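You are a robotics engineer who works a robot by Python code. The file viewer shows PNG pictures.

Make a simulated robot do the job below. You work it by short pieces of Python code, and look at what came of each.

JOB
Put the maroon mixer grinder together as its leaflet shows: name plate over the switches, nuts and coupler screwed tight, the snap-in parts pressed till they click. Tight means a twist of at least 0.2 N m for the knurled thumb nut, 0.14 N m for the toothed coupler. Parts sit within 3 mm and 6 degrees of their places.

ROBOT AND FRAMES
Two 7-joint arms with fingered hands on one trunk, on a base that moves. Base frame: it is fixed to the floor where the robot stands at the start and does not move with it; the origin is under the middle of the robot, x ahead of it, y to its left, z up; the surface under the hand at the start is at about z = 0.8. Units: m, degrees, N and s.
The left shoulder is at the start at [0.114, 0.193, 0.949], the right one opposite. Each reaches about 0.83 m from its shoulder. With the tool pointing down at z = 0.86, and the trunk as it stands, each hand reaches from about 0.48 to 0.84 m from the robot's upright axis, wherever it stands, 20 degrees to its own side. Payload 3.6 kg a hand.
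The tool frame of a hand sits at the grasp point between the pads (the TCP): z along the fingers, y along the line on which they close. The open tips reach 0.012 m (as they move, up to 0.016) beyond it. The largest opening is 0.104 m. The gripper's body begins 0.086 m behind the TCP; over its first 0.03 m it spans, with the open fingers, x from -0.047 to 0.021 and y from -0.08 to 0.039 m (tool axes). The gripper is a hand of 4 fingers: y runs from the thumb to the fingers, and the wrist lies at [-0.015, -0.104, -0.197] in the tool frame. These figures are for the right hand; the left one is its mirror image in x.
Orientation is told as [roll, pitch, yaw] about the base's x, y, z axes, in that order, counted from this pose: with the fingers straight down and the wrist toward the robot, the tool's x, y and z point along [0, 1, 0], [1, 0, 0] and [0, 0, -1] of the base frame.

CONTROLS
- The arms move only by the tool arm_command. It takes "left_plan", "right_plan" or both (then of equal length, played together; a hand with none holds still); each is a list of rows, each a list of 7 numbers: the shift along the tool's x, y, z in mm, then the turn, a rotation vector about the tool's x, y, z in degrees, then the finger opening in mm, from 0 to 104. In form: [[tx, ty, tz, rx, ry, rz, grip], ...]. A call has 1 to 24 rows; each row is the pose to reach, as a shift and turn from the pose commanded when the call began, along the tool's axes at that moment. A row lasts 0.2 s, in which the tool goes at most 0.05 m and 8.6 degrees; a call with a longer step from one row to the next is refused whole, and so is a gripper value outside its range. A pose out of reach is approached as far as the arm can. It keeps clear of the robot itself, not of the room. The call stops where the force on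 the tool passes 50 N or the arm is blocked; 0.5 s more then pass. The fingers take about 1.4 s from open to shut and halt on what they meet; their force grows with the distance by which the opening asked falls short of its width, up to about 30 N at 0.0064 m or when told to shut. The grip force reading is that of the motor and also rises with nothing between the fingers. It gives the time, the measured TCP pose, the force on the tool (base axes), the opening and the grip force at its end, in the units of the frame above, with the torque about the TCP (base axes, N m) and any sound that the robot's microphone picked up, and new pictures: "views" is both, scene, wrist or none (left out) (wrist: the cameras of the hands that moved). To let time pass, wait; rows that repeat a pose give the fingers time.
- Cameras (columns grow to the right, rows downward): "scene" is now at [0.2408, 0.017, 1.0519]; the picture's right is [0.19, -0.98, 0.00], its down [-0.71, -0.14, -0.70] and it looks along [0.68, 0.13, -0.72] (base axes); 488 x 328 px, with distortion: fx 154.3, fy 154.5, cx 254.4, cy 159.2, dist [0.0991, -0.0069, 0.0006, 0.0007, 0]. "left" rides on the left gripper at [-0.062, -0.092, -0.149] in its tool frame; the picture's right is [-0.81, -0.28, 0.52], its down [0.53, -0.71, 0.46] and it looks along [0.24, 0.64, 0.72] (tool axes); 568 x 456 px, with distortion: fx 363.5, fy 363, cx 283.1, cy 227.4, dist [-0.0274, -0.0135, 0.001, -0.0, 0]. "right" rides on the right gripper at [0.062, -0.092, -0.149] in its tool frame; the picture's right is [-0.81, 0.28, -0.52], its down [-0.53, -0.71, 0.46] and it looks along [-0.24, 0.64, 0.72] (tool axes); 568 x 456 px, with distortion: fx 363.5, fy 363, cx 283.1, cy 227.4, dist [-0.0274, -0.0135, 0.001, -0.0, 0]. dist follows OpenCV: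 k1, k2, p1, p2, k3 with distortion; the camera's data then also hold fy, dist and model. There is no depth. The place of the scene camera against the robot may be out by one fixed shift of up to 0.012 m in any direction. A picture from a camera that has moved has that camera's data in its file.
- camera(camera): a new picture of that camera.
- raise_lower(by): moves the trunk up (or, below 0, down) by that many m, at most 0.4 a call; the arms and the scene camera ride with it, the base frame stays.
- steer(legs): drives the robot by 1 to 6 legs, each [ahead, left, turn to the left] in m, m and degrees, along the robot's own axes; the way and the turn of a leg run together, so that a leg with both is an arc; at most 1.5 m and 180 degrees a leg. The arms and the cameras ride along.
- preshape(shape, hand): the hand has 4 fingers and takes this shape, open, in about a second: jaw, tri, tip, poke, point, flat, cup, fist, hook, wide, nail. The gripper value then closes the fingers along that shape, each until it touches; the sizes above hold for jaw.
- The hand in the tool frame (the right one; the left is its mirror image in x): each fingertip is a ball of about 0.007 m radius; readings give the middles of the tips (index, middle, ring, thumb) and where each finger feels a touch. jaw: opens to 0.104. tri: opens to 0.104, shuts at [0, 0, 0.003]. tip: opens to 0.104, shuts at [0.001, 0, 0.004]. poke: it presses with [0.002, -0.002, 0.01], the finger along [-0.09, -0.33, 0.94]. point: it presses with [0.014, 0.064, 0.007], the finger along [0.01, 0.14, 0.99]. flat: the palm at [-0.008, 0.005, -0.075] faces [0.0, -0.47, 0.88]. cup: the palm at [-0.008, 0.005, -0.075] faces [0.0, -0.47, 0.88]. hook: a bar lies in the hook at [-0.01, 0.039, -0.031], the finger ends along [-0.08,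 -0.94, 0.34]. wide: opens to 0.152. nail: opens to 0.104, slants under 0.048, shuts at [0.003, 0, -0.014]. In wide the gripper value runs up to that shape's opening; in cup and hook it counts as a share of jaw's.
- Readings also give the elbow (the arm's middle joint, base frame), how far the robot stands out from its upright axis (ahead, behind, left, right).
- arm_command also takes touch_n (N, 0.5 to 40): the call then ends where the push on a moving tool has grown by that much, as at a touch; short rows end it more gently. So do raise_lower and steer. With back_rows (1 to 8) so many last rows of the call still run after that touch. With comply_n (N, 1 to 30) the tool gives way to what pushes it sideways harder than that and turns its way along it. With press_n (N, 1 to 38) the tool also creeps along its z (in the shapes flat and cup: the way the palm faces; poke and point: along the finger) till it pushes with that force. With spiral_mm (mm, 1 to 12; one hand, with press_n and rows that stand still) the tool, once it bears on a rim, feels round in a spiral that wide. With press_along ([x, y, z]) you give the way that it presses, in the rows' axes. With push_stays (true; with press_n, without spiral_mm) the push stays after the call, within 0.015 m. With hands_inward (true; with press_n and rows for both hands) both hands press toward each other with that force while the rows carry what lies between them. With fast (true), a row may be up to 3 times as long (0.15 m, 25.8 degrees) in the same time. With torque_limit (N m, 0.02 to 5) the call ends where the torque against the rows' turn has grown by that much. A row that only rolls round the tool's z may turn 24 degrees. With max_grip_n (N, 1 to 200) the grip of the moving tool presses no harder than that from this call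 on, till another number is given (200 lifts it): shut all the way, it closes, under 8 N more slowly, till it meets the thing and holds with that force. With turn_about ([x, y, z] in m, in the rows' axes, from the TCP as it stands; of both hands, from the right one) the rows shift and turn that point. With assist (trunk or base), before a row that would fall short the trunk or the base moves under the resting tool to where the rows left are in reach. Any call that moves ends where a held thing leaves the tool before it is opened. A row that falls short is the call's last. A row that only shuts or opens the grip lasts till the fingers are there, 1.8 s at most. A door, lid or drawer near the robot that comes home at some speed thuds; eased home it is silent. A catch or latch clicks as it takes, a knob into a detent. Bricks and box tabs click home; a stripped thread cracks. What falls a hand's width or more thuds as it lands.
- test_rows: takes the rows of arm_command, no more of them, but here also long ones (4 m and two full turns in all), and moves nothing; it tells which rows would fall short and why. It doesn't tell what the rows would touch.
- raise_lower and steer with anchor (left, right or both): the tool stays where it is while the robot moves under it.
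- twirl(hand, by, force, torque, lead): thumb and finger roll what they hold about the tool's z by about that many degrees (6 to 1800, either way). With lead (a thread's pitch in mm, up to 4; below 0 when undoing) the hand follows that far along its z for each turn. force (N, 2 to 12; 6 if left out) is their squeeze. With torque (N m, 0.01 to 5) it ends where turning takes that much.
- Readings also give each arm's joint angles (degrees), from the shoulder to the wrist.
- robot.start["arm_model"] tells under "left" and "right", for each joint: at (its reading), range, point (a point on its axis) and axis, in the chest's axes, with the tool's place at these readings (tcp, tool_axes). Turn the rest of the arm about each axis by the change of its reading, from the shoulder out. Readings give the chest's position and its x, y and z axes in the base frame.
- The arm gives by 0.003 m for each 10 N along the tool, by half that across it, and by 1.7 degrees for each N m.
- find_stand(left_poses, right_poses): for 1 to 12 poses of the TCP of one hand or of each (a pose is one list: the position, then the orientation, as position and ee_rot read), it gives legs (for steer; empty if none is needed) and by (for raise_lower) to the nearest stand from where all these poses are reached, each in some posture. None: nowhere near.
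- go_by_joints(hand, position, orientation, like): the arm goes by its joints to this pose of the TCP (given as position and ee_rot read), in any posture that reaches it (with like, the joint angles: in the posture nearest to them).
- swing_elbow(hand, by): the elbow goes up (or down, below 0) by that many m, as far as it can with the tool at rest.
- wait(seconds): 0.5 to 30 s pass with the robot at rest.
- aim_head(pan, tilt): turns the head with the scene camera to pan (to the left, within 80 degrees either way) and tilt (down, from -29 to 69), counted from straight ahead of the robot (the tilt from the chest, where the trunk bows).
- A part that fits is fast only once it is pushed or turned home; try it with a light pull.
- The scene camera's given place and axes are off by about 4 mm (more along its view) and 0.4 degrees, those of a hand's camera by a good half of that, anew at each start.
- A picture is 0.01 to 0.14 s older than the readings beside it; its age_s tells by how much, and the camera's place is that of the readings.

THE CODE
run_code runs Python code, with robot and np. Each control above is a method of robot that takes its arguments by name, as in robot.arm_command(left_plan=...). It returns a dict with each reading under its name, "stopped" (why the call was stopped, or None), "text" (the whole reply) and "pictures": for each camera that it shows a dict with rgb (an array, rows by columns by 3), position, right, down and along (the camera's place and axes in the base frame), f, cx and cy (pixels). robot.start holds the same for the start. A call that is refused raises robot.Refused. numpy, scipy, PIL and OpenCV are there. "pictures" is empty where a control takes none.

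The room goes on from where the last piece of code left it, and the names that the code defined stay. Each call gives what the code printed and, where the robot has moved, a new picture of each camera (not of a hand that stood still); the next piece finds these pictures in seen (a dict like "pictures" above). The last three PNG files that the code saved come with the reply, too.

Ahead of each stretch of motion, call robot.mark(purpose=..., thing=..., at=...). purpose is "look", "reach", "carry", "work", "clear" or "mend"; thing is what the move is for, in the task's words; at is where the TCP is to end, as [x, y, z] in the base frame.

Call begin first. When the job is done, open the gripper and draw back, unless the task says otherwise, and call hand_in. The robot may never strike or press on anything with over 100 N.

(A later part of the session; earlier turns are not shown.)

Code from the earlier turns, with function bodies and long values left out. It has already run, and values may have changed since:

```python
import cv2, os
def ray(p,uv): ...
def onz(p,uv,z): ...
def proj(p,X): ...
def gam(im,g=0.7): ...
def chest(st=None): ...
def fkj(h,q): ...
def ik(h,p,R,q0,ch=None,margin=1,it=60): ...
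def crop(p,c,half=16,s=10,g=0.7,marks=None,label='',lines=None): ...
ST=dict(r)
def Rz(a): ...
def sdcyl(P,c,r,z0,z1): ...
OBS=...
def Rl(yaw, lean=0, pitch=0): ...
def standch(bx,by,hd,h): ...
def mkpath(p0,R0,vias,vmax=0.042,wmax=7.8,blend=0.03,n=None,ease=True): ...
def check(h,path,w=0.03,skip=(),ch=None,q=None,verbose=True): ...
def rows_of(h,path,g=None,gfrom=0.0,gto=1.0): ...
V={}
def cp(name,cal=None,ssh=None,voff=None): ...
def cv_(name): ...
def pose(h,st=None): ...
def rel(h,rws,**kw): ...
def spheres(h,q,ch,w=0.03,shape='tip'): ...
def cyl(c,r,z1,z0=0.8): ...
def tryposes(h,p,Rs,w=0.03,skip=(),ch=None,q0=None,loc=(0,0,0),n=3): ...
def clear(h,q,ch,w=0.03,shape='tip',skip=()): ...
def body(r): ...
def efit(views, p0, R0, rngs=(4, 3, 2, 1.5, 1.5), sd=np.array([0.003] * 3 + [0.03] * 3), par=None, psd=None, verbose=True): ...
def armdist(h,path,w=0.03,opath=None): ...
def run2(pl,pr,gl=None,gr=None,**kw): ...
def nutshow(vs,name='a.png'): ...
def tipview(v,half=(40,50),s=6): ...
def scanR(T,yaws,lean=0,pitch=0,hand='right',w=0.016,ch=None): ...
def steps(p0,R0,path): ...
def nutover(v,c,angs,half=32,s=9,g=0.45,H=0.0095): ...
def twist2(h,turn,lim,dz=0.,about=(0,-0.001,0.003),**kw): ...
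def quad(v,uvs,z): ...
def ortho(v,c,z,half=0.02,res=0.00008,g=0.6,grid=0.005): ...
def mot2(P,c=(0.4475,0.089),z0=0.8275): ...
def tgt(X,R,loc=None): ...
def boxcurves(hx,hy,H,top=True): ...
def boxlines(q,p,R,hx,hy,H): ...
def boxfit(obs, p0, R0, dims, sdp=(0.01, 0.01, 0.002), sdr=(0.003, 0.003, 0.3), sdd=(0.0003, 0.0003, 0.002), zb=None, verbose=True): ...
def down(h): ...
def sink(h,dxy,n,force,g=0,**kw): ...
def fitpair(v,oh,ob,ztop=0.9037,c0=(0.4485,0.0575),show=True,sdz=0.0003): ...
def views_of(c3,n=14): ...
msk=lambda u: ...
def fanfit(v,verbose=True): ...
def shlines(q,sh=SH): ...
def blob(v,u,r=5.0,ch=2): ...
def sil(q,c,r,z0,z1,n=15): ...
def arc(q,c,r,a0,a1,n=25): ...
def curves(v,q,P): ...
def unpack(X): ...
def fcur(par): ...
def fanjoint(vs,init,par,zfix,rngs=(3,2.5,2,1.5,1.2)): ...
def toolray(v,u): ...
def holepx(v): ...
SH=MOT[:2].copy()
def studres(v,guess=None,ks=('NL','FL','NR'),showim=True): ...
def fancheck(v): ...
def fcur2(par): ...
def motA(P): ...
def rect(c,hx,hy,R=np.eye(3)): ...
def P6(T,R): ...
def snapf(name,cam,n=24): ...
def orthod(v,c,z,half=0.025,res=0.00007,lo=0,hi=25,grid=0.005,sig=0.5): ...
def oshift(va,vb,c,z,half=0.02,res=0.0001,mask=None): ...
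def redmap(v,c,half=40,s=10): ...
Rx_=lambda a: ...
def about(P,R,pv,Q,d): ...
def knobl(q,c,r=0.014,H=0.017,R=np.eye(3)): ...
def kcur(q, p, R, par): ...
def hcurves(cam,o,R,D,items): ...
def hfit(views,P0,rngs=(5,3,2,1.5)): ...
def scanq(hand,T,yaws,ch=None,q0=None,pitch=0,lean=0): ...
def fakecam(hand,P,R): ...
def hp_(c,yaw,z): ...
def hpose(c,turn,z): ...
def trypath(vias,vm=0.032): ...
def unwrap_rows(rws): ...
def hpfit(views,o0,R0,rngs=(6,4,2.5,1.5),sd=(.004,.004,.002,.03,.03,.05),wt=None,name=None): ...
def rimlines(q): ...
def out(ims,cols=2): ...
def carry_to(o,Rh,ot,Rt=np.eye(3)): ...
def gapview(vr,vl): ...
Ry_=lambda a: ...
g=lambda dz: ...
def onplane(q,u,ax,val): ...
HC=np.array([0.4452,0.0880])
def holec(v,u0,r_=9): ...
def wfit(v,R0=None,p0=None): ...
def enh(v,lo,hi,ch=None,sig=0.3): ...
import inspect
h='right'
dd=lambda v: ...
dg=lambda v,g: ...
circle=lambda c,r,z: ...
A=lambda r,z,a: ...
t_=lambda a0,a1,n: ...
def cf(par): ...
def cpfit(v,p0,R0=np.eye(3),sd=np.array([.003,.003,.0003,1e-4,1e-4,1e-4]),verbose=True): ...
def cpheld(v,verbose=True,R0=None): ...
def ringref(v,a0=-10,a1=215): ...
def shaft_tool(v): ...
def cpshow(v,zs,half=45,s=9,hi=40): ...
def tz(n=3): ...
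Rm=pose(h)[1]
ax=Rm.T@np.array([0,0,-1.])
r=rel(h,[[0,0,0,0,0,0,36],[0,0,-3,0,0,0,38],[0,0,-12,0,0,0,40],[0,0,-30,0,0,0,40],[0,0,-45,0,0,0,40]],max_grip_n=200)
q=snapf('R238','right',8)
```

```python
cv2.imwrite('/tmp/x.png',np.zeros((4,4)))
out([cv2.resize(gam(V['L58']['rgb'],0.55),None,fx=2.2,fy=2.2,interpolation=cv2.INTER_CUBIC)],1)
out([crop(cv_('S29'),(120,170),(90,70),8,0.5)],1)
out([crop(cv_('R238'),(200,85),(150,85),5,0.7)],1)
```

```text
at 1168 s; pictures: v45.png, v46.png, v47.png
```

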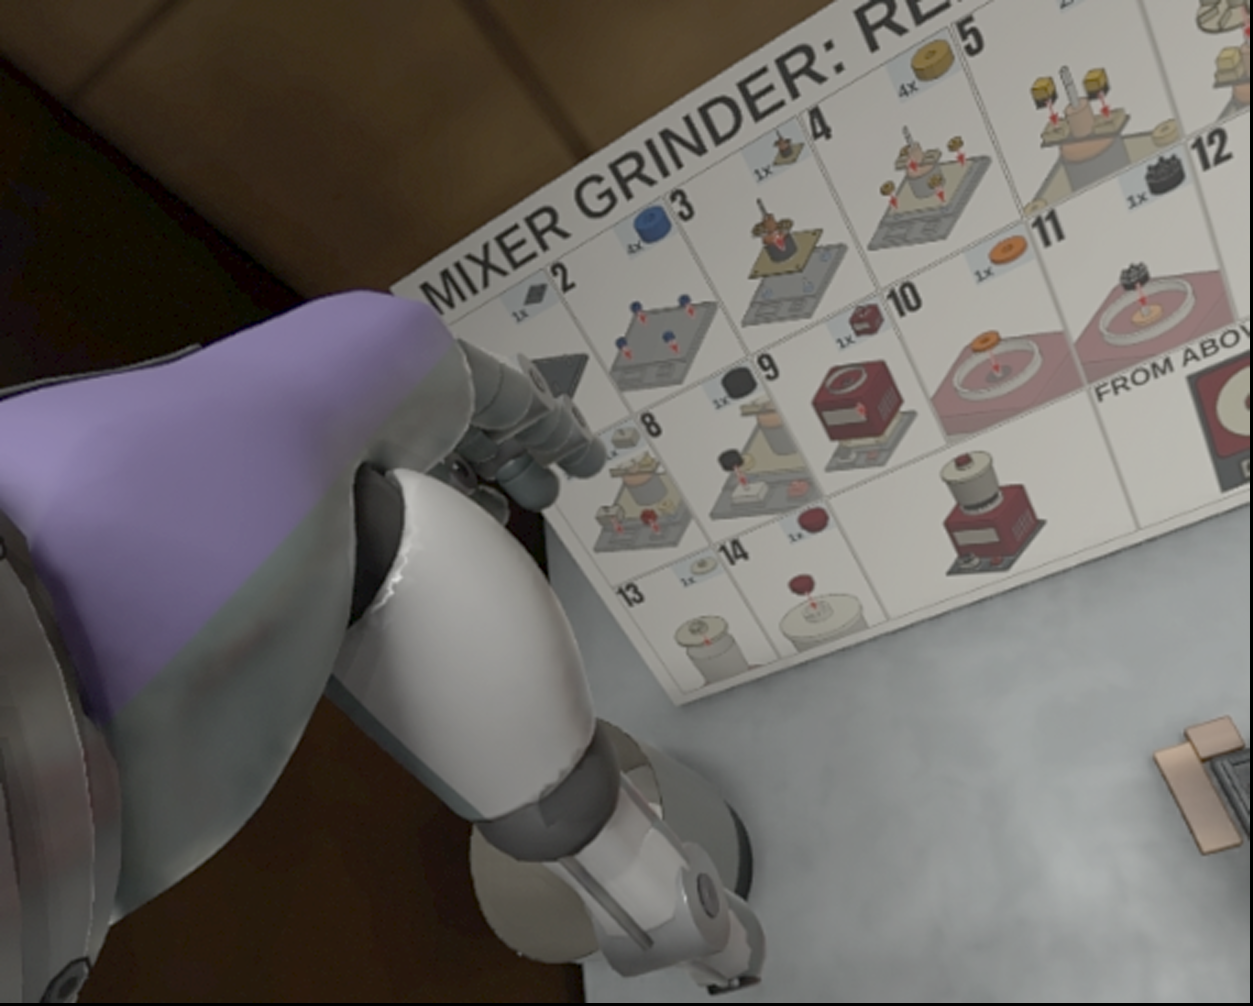

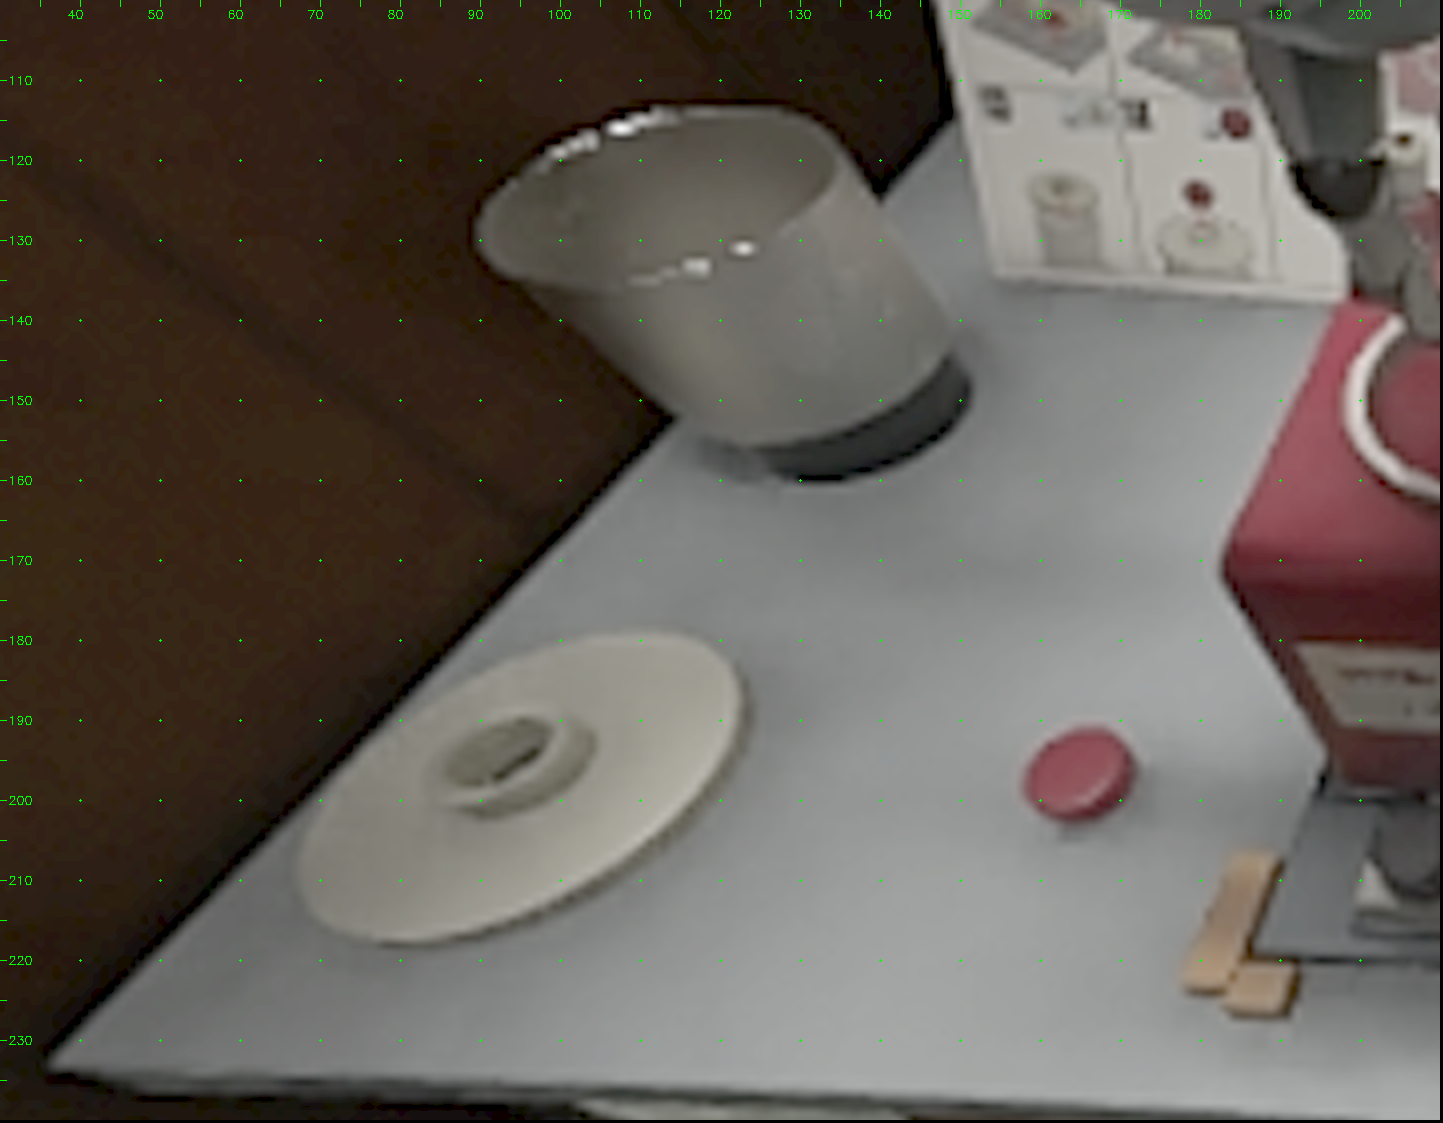

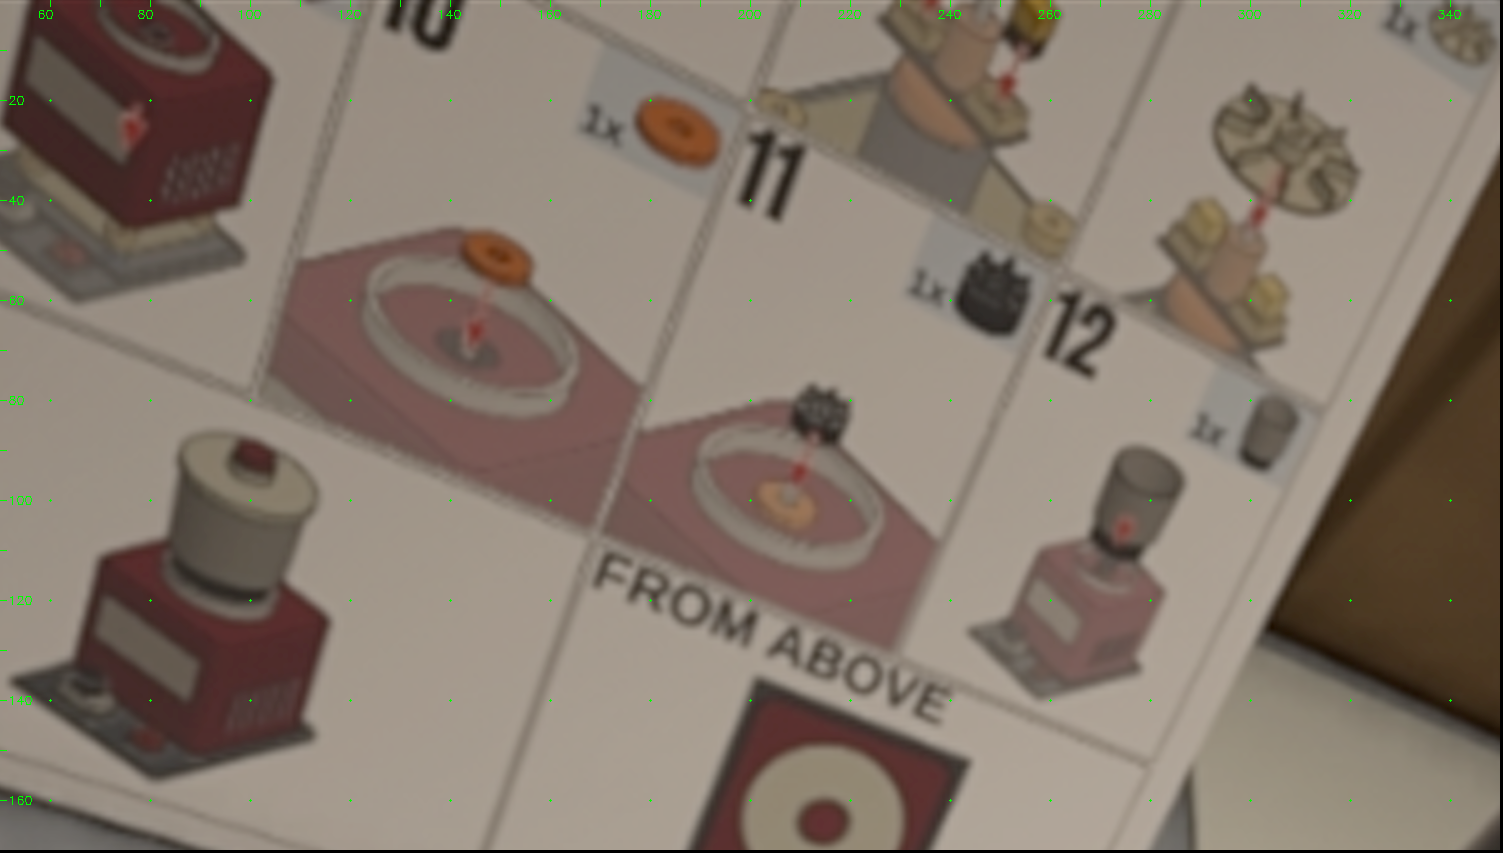

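```python
JP=np.array([0.545,0.43,0.87])
for v in V:
    try: q=cp(v)
    except Exception as e: continue
    d=JP-q['position'];z=d@q['along']
    if z<=0.05: continue
    u=proj(q,JP[None])[0];H,W=q['rgb'].shape[:2]
    if 20<u[0]<W-20 and 20<u[1]<H-20 and np.degrees(np.arccos(z/np.linalg.norm(d)))<55 and v[0]!='S': print(v,u.round(),round(np.linalg.norm(d),3),q['position'].round(3))
```

```text
L0 [190. 387.] 0.434 [0.391 0.164 1.176]
L1 [244. 398.] 0.51 [0.39  0.164 1.277]
L2 [244. 398.] 0.51 [0.391 0.164 1.276]
L3 [244. 398.] 0.51 [0.391 0.164 1.276]
L4 [226. 408.] 0.525 [0.393 0.134 1.276]
L5 [227. 408.] 0.525 [0.393 0.134 1.276]
L6 [227. 408.] 0.525 [0.393 0.134 1.276]
L7 [227. 408.] 0.525 [0.393 0.134 1.276]
L8 [227. 408.] 0.525 [0.393 0.134 1.276]
L9 [227. 408.] 0.525 [0.393 0.134 1.276]
L10 [227. 408.] 0.525 [0.393 0.134 1.276]
L11 [227. 408.] 0.525 [0.393 0.134 1.276]
L12 [227. 408.] 0.525 [0.393 0.134 1.276]
R59 [88. 20.] 0.499 [ 0.429 -0.039  0.993]
L13 [269. 432.] 0.568 [0.423 0.145 1.346]
L16 [241.  21.] 0.449 [0.427 0.026 1.027]
L21 [119.  90.] 0.455 [0.376 0.026 0.993]
L22 [149.  59.] 0.451 [0.392 0.024 0.993]
L23 [148.  60.] 0.451 [0.392 0.024 0.993]
L24 [ 91. 121.] 0.458 [0.362 0.029 0.992]
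L25 [ 68. 150.] 0.458 [0.349 0.034 0.992]
L28 [131.  78.] 0.448 [0.379 0.032 0.992]
L29 [146.  82.] 0.434 [0.387 0.044 0.991]
L30 [145.  95.] 0.44 [0.385 0.045 1.01 ]
L31 [178.  30.] 0.446 [0.409 0.024 0.993]
L32 [179.  30.] 0.446 [0.408 0.024 0.993]
L33 [181.  29.] 0.446 [0.407 0.024 0.993]
L34 [176.  30.] 0.447 [0.41  0.022 0.993]
L35 [178.  30.] 0.446 [0.409 0.023 0.994]
L36 [107. 102.] 0.457 [0.373 0.025 0.993]
L37 [ 70. 146.] 0.459 [0.351 0.033 0.993]
L39 [117.  95.] 0.455 [0.368 0.03  0.995]
R114 [418. 121.] 0.468 [0.294 0.057 1.002]
L40 [293. 423.] 0.543 [0.425 0.189 1.342]
R115 [441. 107.] 0.458 [0.296 0.059 0.972]
R119 [472. 163.] 0.466 [0.316 0.037 0.973]
R120 [473. 163.] 0.462 [0.316 0.042 0.973]
R121 [453. 127.] 0.459 [0.304 0.053 0.975]
R122 [454. 125.] 0.459 [0.305 0.052 0.974]
R123 [476. 171.] 0.462 [0.317 0.041 0.974]
R124 [453. 117.] 0.459 [0.289 0.063 0.974]
R125 [455. 118.] 0.459 [0.288 0.064 0.975]
R126 [407.  51.] 0.445 [0.281 0.087 0.976]
R129 [407.  49.] 0.444 [0.282 0.087 0.974]
R134 [406.  52.] 0.445 [0.283 0.087 0.978]
L41 [292. 423.] 0.543 [0.425 0.189 1.342]
L43 [289. 411.] 0.547 [0.408 0.189 1.342]
L49 [259. 191.] 0.6 [ 0.459 -0.029  1.246]
L50 [218. 150.] 0.541 [ 0.461 -0.029  1.144]
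L51 [205. 141.] 0.529 [ 0.462 -0.029  1.12 ]
L52 [208. 137.] 0.529 [ 0.462 -0.03   1.119]
L53 [207. 138.] 0.529 [ 0.462 -0.029  1.12 ]
L54 [203. 135.] 0.525 [ 0.462 -0.029  1.111]
L55 [203. 135.] 0.525 [ 0.46  -0.029  1.111]
L56 [290. 386.] 0.444 [0.448 0.223 1.25 ]
L57 [289. 386.] 0.443 [0.448 0.223 1.25 ]
L58 [289. 386.] 0.443 [0.448 0.223 1.25 ]
at 1168 s; pictures: none, as the robot has not moved
```

```python
vs=['L50','L30','R119','L40','L0','S29']
def jlines(q,c,par):
    rt,H,rb,hb,rf=par
    return [proj(q,circle(c,rt,c[2]+H)),proj(q,circle(c,rb,c[2]+hb)),proj(q,circle(c,rf,c[2]))]
JC=np.array([0.545,0.43,0.802]);JPAR=[0.0525,0.128,0.045,0.03,0.042]
ims=[]
for v in vs:
    q=cp(v);u=proj(q,JP[None])[0];hh=75 if v[0]!='S' else 43
    ims.append(cv2.resize(crop(cv_(v),u,hh,4 if v[0]!='S' else 7,0.5,label=v,lines=jlines(q,JC,JPAR)),(600,600)))
out(ims,3)
```

```text
at 1168 s; pictures: v48.png
```

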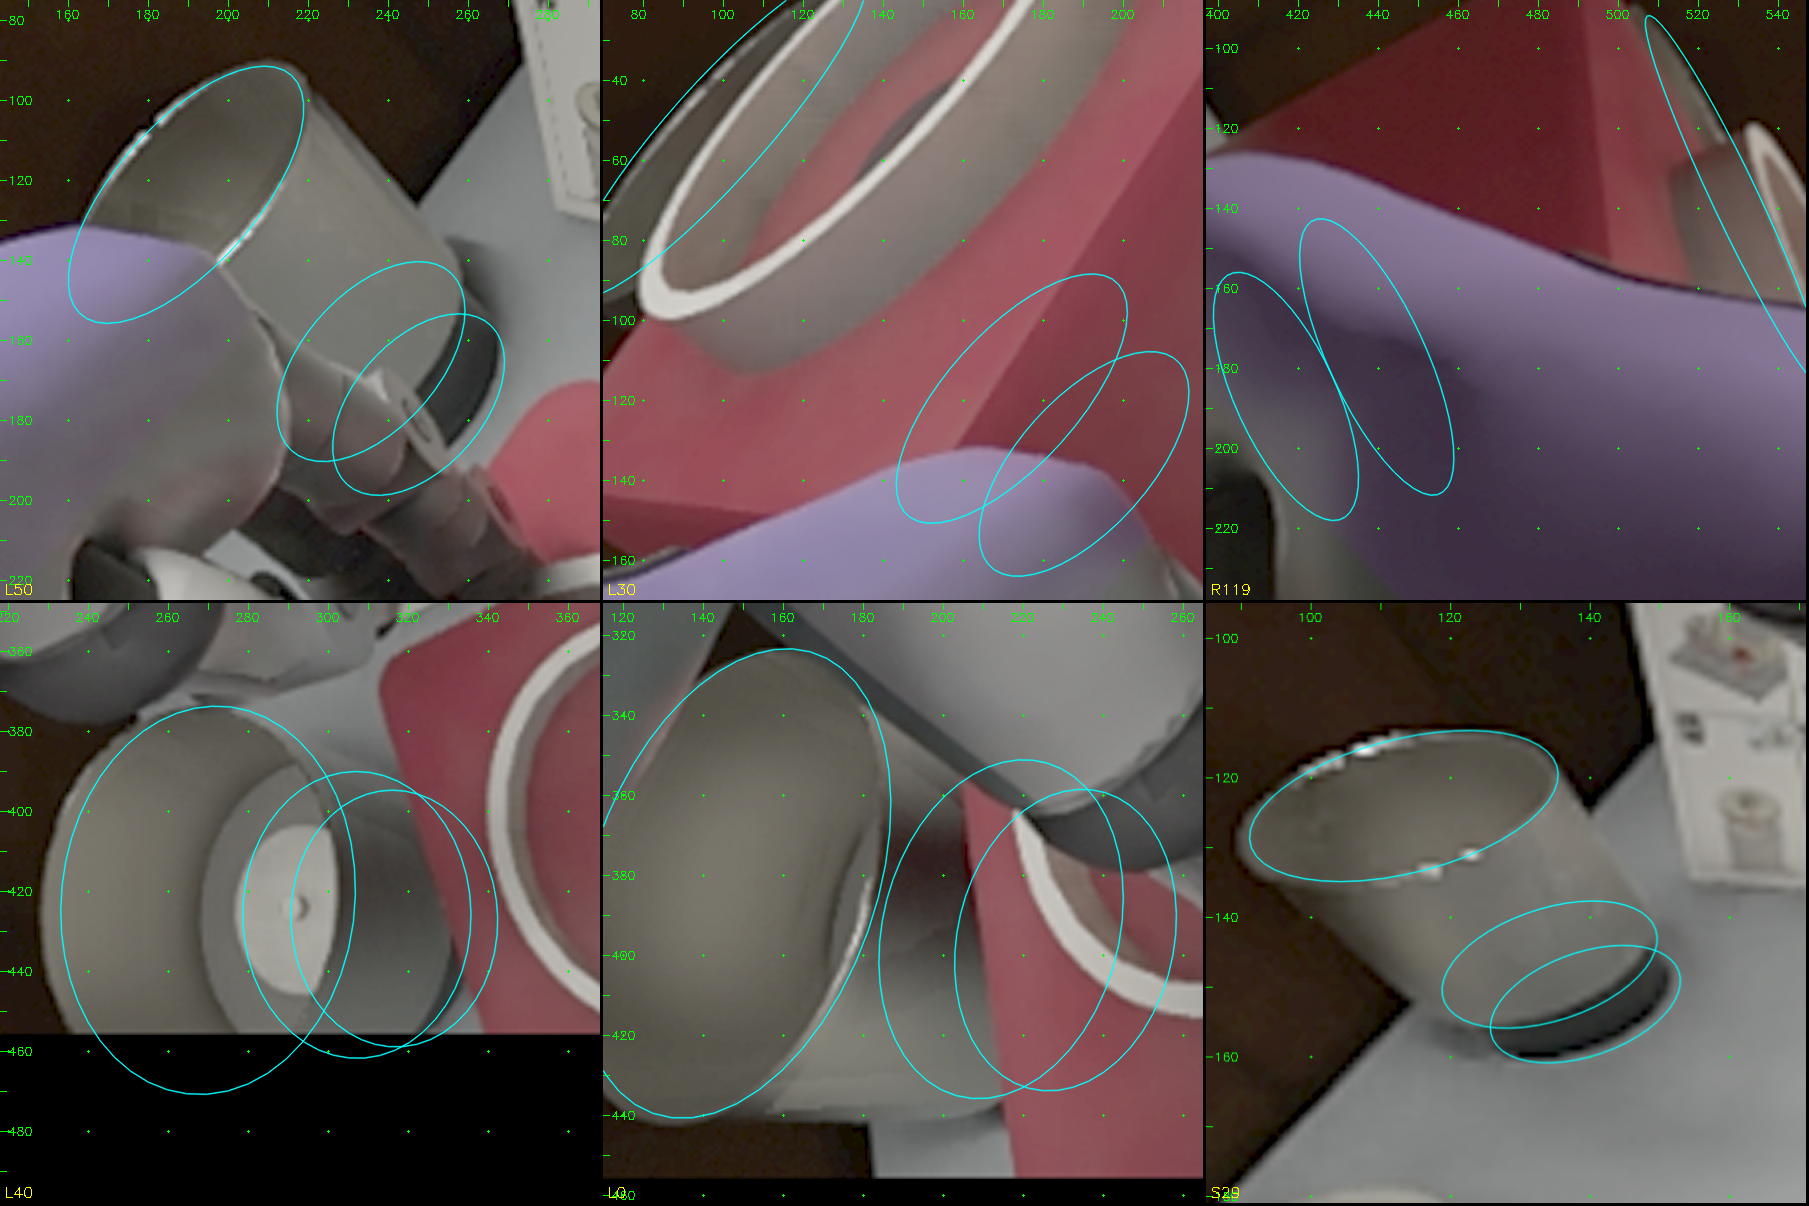

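```python
def jcurves(q,c,top=(0,360),low=True):
    d=q['position']-c;az=np.degrees(np.arctan2(d[1],d[0]))
    def cf(par):
        rt,H,rb,hb,rf=par
        cs=[A(rt,H,t_(az+top[0],az+top[1],50))]
        if low:
            cs+= [A(rb,hb,t_(az+low[0],az+low[1],20)),A(rf,0,t_(az+low[0],az+low[1],20))]
        return cs
    return cf
JC0=np.array([0.544,0.435,0.802]);JP0=[0.054,0.126,0.0455,0.03,0.042]
spec={'L50':((0,230),(5,80)),'L49':((0,360),(-60,80)),'L40':((0,360),False),'L0':((-90,60),False),'L43':((0,360),False),'S29':((0,360),(-70,80))}
views=[(cp(v),jcurves(cp(v),JC0,*s)) for v,s in spec.items()]
JC,R,JPAR=efit(views,JC0,np.eye(3),rngs=(4,3,2,1.5),sd=np.array([.005,.005,.0005,1e-5,1e-5,1e-5]),par=JP0,psd=np.array([.003,.005,.003,.005,.002]))
ims=[]
for v in spec:
    q=cp(v);u=proj(q,JP[None])[0];hh=75 if v[0]!='S' else 43
    ims.append(cv2.resize(crop(cv_(v),u,hh,4 if v[0]!='S' else 7,0.5,label=v,lines=jlines(q,JC,JPAR)),(600,600)))
out(ims,3)
```

```text
efit [548.41 438.94 801.84] res [0.08, -0.18, -0.0, 0.0, 0.0, 0.0, 0.0, 0.13, 0.0, -0.0, 0.15, 0.21] par [ 54.06 124.47  49.19  32.76  43.85]
at 1168 s; pictures: v49.png
```

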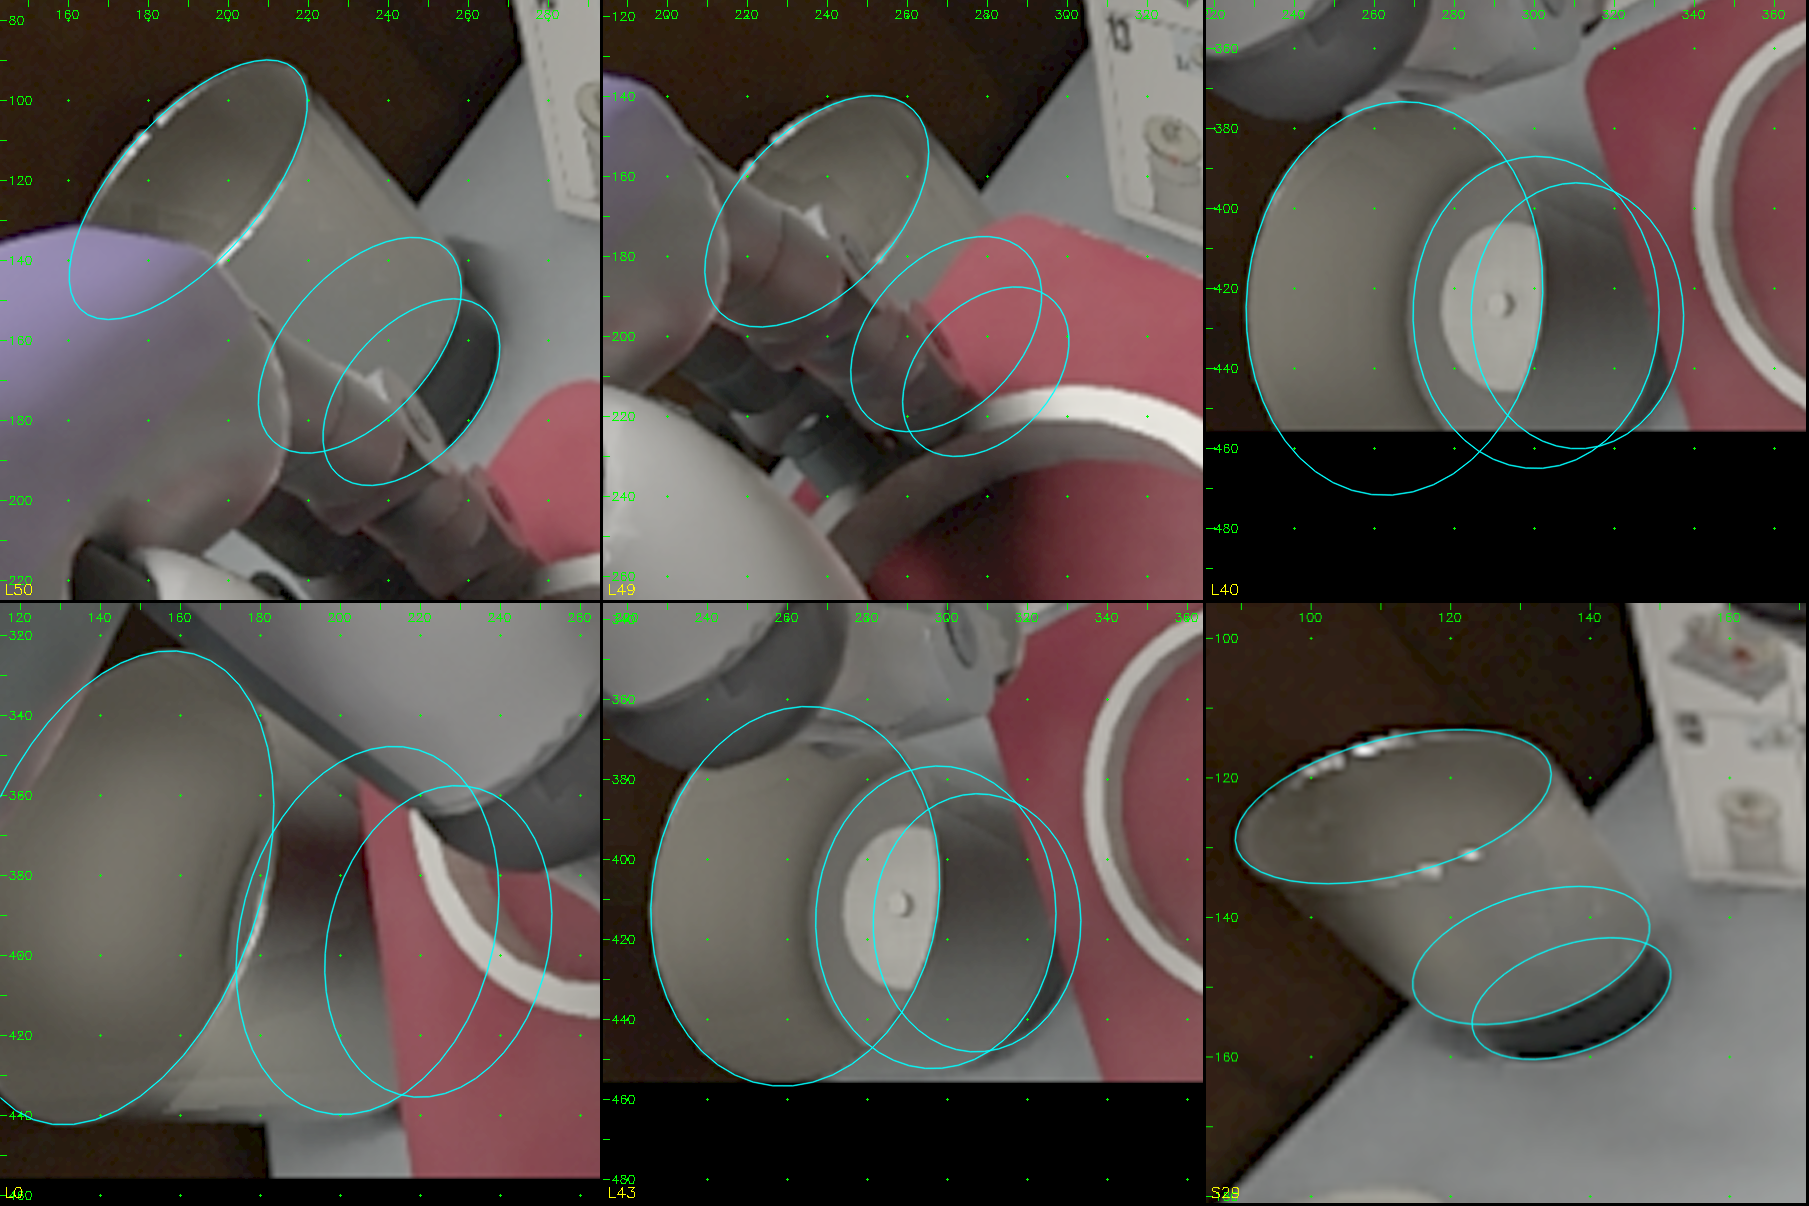

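```python
q=cp('L58')
for uv in [(20/2.2,75/2.2),(150/2.2,182/2.2),(295/2.2,298/2.2)]:
    d=ray(q,np.array(uv));t=(0.872-q['position'][0])/d[0];print('corner',(q['position']+d*t).round(3))
for uv in [(583/2.2,990/2.2),(549/2.2,540/2.2)]: print('table edge',onz(q,np.array(uv),0.802).round(3))
q=cp('S29')
for uv in [(36,232),(70,200),(114,152),(140,124),(149,115)]: print('table edge S',onz(q,np.array(uv,float),0.802).round(3))
OBS['jar']=lambda P:sdcyl(P,JC[:2],.054,.8,.9265)
OBS['coup']=cyl(SH,0.013,0.978,0.95)
LH=np.array([0.005,0,0.003])
print(pose('left'))
for yaw in (0,10,20,30,40):
    R=Rl(yaw);T_=np.r_[JC[:2],0.9263-0.011]-R@LH
    tryposes('left',T_,[yaw],0.108,skip=('jar',),n=2)
    T2=np.r_[HC,0.950+0.1245-0.011]-R@LH
    tryposes('left',T2,[yaw,yaw-40,yaw-60],0.108,skip=('jar',),n=2)
```

```text
corner [0.872 0.52  1.223]
corner [0.872 0.522 1.151]
corner [0.872 0.523 1.05 ]
table edge [0.495 0.514 0.802]
table edge [0.807 0.509 0.802]
table edge S [0.273 0.511 0.802]
table edge S [0.354 0.506 0.802]
table edge S [0.537 0.514 0.802]
table edge S [0.701 0.515 0.802]
table edge S [0.769 0.512 0.802]
(array([0.5293, 0.3012, 1.0983]), array([[-0.1752,  0.9845, -0.0006],
       [ 0.9845,  0.1752, -0.0032],
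       [-0.003 , -0.0011, -1.    ]]))
0 err 0 0 [(0.002, 'lwall', 24), (0.084, 'leaflet', 0)] [ 131.   79. -108.   88.   85.  -46.   12.]
0 err 0 0 [(0.089, 'coup', 0), (0.093, 'housing', 4)] [149.  49. -96. 131.  78. -84.  82.]
-40 err 0 0 [(0.067, 'lwall', 15), (0.09, 'coup', 4)] [145.  59. -94. 125.  93. -64.  30.]
-60 err 0 0 [(0.067, 'lwall', 15), (0.089, 'coup', 4)] [142.  59. -93. 118. 107. -62.   0.]
10 err 0 0 [(0.018, 'lwall', 15), (0.089, 'leaflet', 0)] [ 131.   78. -109.   91.   75.  -49.   30.]
10 err 0 0 [(0.09, 'coup', 0), (0.093, 'housing', 4)] [150.  45. -97. 130.  79. -90.  93.]
-30 err 0 0 [(0.071, 'lwall', 15), (0.09, 'coup', 4)] [146.  57. -95. 127.  87. -67.  44.]
-50 err 0 0 [(0.066, 'lwall', 15), (0.089, 'coup', 4)] [143.  59. -93. 122. 100. -62.  15.]
20 err 0 0 [(0.02, 'lwall', 15), (0.096, 'leaflet', 0)] [ 132.   77. -109.   93.   67.  -53.   45.]
20 err 0 0 [(0.09, 'coup', 0), (0.093, 'housing', 4)] [150.  41. -97. 128.  80. -96. 103.]
-20 err 0 0 [(0.079, 'lwall', 15), (0.09, 'coup', 4)] [147.  55. -95. 129.  82. -72.  58.]
-40 err 0 0 [(0.067, 'lwall', 15), (0.089, 'coup', 4)] [145.  59. -94. 125.  93. -64.  30.]
30 err 0 0 [(0.023, 'lwall', 15), (0.103, 'table', 12)] [ 132.   75. -110.   94.   61.  -59.   59.]
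30 err 0 0 [(0.09, 'coup', 0), (0.093, 'housing', 4)] [ 150.   38.  -97.  125.   82. -101.  113.]
-10 err 0 0 [(0.089, 'coup', 4), (0.089, 'lwall', 15)] [148.  52. -96. 130.  80. -78.  70.]
-30 err 0 0 [(0.071, 'lwall', 15), (0.089, 'coup', 4)] [146.  57. -95. 127.  87. -67.  44.]
40 err 0 0 [(0.018, 'lwall', 14), (0.103, 'table', 12)] [ 132.   73. -110.   94.   58.  -65.   71.]
40 err 0 0 [(0.09, 'coup', 0), (0.093, 'housing', 4)] [ 149.   34.  -98.  122.   85. -106.  122.]
0 err 0 0 [(0.089, 'coup', 4), (0.093, 'housing', 4)] [149.  49. -96. 130.  78. -84.  82.]
-20 err 0 0 [(0.079, 'lwall', 15), (0.089, 'coup', 4)] [147.  55. -95. 129.  82. -72.  57.]
at 1168 s; pictures: none, as the robot has not moved
```

```python
OBS['lwall']=lambda P:0.521-P[...,1]
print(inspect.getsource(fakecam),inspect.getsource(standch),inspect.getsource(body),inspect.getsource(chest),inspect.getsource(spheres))
print(clear('left',np.array(ST['left_joint angles'],float),chest(),0.112,'wide')[:2])
```

```text
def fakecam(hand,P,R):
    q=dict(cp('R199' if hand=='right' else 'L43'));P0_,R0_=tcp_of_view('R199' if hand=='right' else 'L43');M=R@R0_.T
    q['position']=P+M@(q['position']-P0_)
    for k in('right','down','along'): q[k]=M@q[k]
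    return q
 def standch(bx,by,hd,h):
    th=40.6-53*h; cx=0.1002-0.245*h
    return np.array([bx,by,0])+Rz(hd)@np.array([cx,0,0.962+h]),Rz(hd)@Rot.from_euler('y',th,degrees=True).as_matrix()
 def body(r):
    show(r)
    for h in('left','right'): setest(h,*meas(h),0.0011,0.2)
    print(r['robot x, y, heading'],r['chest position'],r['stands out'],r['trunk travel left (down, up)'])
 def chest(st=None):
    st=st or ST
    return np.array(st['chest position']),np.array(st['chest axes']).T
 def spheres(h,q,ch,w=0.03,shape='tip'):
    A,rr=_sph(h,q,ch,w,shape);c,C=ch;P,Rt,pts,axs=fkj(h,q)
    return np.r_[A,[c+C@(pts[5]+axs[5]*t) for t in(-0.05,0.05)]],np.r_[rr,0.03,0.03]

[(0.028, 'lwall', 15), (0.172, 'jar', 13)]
at 1168 s; pictures: none, as the robot has not moved
```

```python
c0,C0=chest();chN=(c0+[0,-0.08,0],C0)
ql=np.array(ST['left_joint angles'],float);qr0=np.array(ST['right_joint angles'],float)
def ikto(hh,T,R,q,ch):
    c,C=ch;P,Rt,_,_=fkj(hh,q)
    for pp,RR in mkpath(c+C@P,C@Rt,[(T,R)],vmax=0.08,wmax=20,ease=False): q,ep,er=ik(hh,pp,RR,q,ch,margin=0)
    return q,ep,er
Rj=Rl(15);Tj=np.r_[JC[:2],0.9153]-Rj@LH
qj,ep,er=ikto('left',Tj,Rj,ql,chN);print(qj.round(),ep,er,clear('left',qj,chN,0.108,'wide',('jar',))[:2])
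for yw in (15,0,-15):
    Rp=Rl(yw);Tp=np.r_[HC,1.0635]-Rp@LH
    qp,ep,er=ikto('left',Tp,Rp,qj,chN);print(yw,qp.round(),round(ep),round(er),clear('left',qp,chN,0.108,'wide',('jar',))[:2])
Rp=Rl(0);Tp=np.r_[HC,1.0635]-Rp@LH;qp,_,_=ikto('left',Tp,Rp,qj,chN)
B,rb=spheres('left',qp,chN,0.108,'wide')
res=[]
pts=np.r_[circle(HC,0.05,0.963)[::6],circle(HC,0.057,1.08)[::6],[np.r_[HC,1.11]]]
for yaw in (30,45,60,75):
  for az in (-110,-95,-80,-65):
    for dist in (0.20,0.24):
      for z in (1.17,1.21,1.25):
        R=Rl(yaw);cam=np.r_[HC+dist*np.array([np.cos(np.radians(az)),np.sin(np.radians(az))]),z];T_=cam-R@np.array([0.062,-0.092,-0.149])
        u=proj(fakecam('right',T_,R),pts)
        if u.min()<8 or u[:,1].max()>448: continue
        occ=((u[:,0]>275)&(u[:,1]>200))|((u[:,0]>330)&(u[:,1]>115))|((u[:,0]>240)&(u[:,1]>315))
        if occ.sum()>3: continue
        qq,ep,er=ikto('right',T_,R,qr0,chN)
        if ep>1 or er>1: continue
        A_,ra=spheres('right',qq,chN,0.04,'tip');D=(np.linalg.norm(A_[:,None]-B[None],axis=2)-ra[:,None]-rb[None]).min()
        res.append((int(occ.sum()),yaw,az,dist,z,T_.round(3).tolist(),round(float(D),3),qq.round().tolist()))
for r_ in sorted(res)[:25]: print(r_)
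```

```text
[ 131.   78. -109.   76.   84.  -47.   17.] 0.002283346585128289 0.0010810412997337353 [(0.02, 'lwall', 24), (0.092, 'leaflet', 0)]
15 [149.  59. -96. 132.  77. -92.  85.] 0 0 [(0.09, 'coup', 0), (0.093, 'housing', 4)]
0 [149.  65. -96. 132.  79. -82.  68.] 0 0 [(0.089, 'coup', 0), (0.093, 'housing', 4)]
-15 [149.  69. -96. 130.  84. -74.  49.] 0 0 [(0.089, 'coup', 0), (0.093, 'housing', 4)]
(0, 60, -110, 0.2, 1.25, [0.476, -0.051, 1.101], 0.073, [133.0, 26.0, -78.0, 101.0, -86.0, 70.0, -161.0])
(0, 60, -110, 0.24, 1.25, [0.463, -0.089, 1.101], 0.109, [133.0, 33.0, -77.0, 107.0, -84.0, 70.0, -162.0])
at 1168 s; pictures: none, as the robot has not moved
```

```python
Rj=Rl(22);Tj=np.r_[JC[:2],0.9153]-Rj@LH
robot.mark(purpose='reach',thing='jar',at=Tj.tolist())
r=robot.steer(legs=[[0,-0.08,0]]);body(r)
Tr=np.array([0.468,-0.085,1.10]);Rr_=Rl(56)
n=12
pl=mkpath(*pose('left'),[(Tj+[-0.005,-0.04,0.11],Rl(18)),(Tj+[0,0,0.045],Rj)],n=n)
pr=mkpath(*pose('right'),[(Tr,Rr_)],n=n)
check('left',pl,0.135,('jar',));check('right',pr,0.04)
print(min(armdist('left',pl,0.135,pr)))
print(robot.test_rows(left_plan=rows_of('left',pl,135),right_plan=rows_of('right',pr,40))['text'][:300])
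print(np.abs(np.diff(np.array([[0]*7]+rows_of('right',pr,40))[:,:6],axis=0)).max(0))
```

```text
t 1170.2 left [0.5288, 0.2236, 1.0979] [-0.2, 0.1, 10.3] F [0.8, -0.7, -0.7] T [0.01, 0.01, 0.01] w 0.1125 gf 0.1 q [150, 69, -98, 106, 79, -80, 46] el [0.19 0.37 1.21]
t 1170.2 right [0.4464, 0.0072, 1.0141] [0.3, 0.0, -18.7] F [0.3, 0.4, -0.2] T [0.0, 0.01, 0.02] w 0.0404 gf 0.0 q [136, -2, -92, 100, -107, 102, -63] el [ 0.37 -0.26  1.23]
[-0.0078, -0.1089, 0.3] [0.0512, -0.1086, 1.1537] [0.613, 0.266, 0.541, 0.26] [-0.376, 0.16]
check left 12 rows; unreach [] clear [(0.018, 'lwall', 'row11', 's14'), (0.11, 'leaflet', 'row10', 's0'), (0.144, 'housing', 'row0', 's4')] q [ 136.   78. -106.   79.   77.  -56.   28.]
check right 12 rows; unreach [] clear [(0.054, 'housing', 'row0', 's4'), (0.069, 'coup', 'row0', 's4'), (0.186, 'red', 'row0', 's4')] q [ 133.   32.  -77.  107.  -87.   71. -157.]
(np.float64(0.089), 11, 11)
every row is in reach
left fingertips at the last pose, as now bent (base frame): [[0.61, 0.452, 0.962], [0.605, 0.468, 0.961], [0.599, 0.484, 0.965], [0.491, 0.41, 0.964]]
right fingertips at the last pose, as now bent (base frame): [[0.483, -0.062, 1.096], [0.473, -0.093, 1.147], [0.484, -0.105, 1
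[7.5431 4.7189 8.1434 0.0184 0.0242 7.0472]
at 1170 s; pictures: scene, right, left
```

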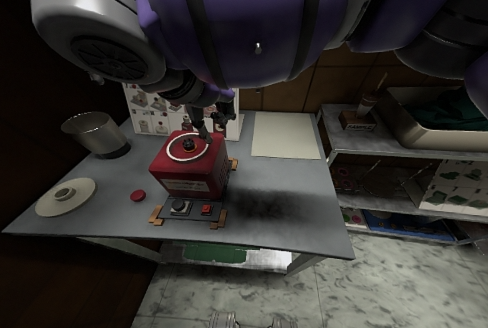

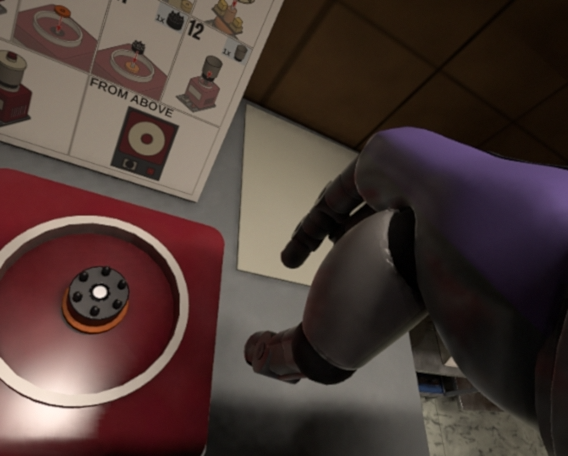

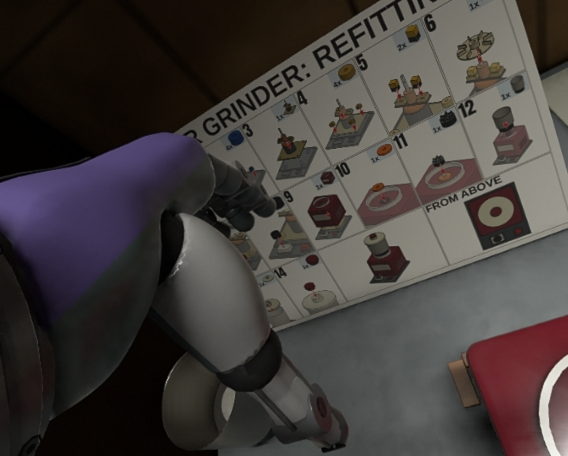

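```python
snapf('R239','right',8);snapf('L59','left',6);snapf('S30','scene',6)
r=run2(pl,pr,132,40)
print(r['left_fingertips'],r['stands out'])
snapf('R240','right',8);q=snapf('L60','left',8)
out([crop(cv_('L60'),(300,330),(180,125),4,0.55,lines=jlines(q,JC,JPAR))],1)
```

```text
t 1172.9 left [0.5514, 0.4339, 0.9626] [0.1, -0.2, 21.9] F [0.1, -0.8, 0.3] T [-0.01, -0.01, -0.02] w 0.1317 gf 0.0 q [134, 78, -104, 79, 76, -56, 28] el [0.16 0.38 1.16]
t 1172.9 right [0.4662, -0.085, 1.0999] [-0.2, -0.3, 55.8] F [-0.5, 0.5, -0.2] T [0.01, 0.02, -0.01] w 0.0404 gf 0.0 q [132, 33, -76, 108, -88, 71, -157] el [ 0.34 -0.45  1.21]
[[-0.0051, 0.0727, -0.006], [0.0106, 0.0728, -0.0054], [0.0274, 0.0729, -0.0086], [-0.0005, -0.0742, -0.0064]] [0.638, 0.266, 0.607, 0.403]
at 1173 s; pictures: scene, right, left, v50.png
```

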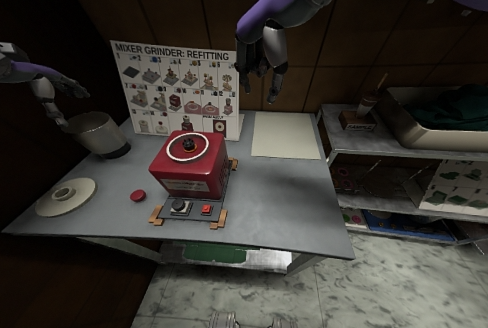

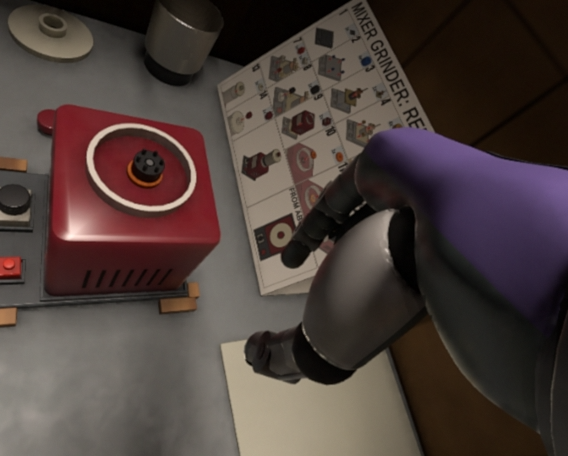

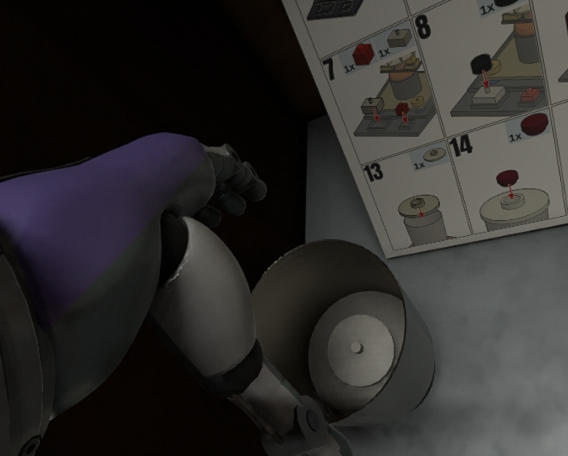

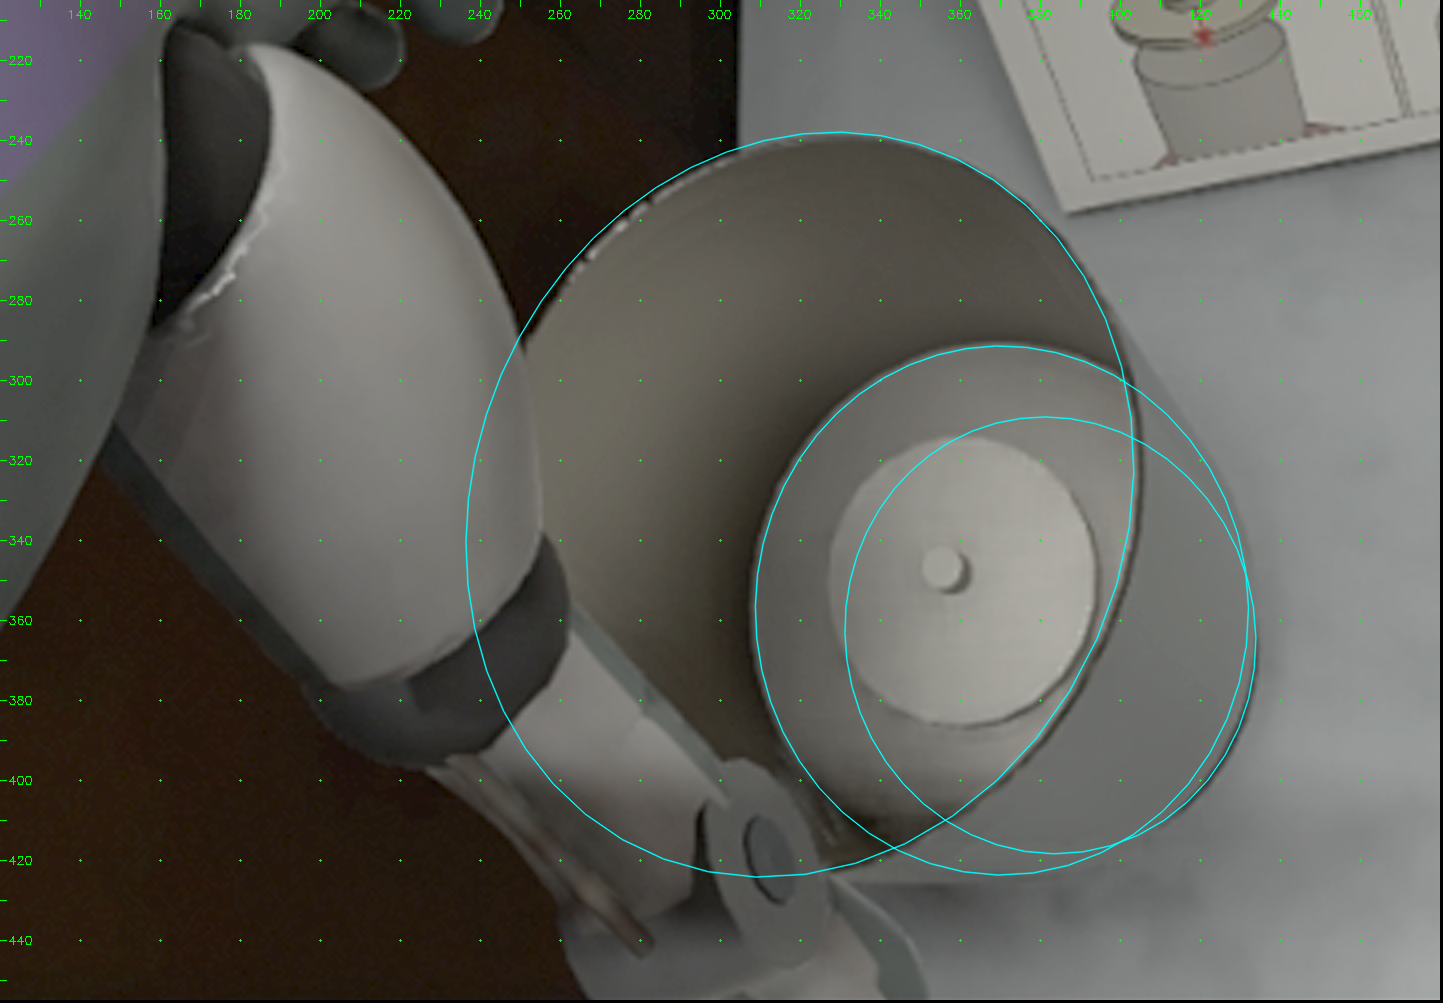

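```python
q=cp('L60');qr=cp('R240')
views=[(q,jcurves(q,JC,(-20,230),(-10,80))),(qr,jcurves(qr,JC,(-60,60),(-70,80)))]
JC2,R,JP2=efit(views,JC,np.eye(3),rngs=(3,2,1.5),sd=np.array([.003,.003,.0003,1e-5,1e-5,1e-5]),par=JPAR,psd=np.array([.001,.002,.001,.003,.001]))
JC3,R,JP3=efit(views[:1],JC,np.eye(3),rngs=(3,2,1.5),sd=np.array([.003,.003,.0003,1e-5,1e-5,1e-5]),par=JPAR,psd=np.array([.001,.002,.001,.003,.001]))
P_,R_=pose('left');print(R_.T@(JC3+[0,0,JP3[1]]-P_)*1000)
out([crop(cv_('L60'),(340,330),(110,110),4,0.55,lines=jlines(q,JC3,JP3)),crop(cv_('R240'),(185,45),55,8,0.5,lines=jlines(qr,JC2,JP2))],2)
```

```text
efit [548.78 438.31 800.45] res [0.0, 0.0, -0.0, 0.0, 0.0, 0.1] par [ 53.73 124.65  49.9   32.6   43.89]
efit [548.35 438.11 801.66] res [0.0, 0.0, 0.0] par [ 53.65 124.16  49.95  32.66  43.84]
[ 4.3311 -0.5393 36.9502]
at 1173 s; pictures: v51.png
```

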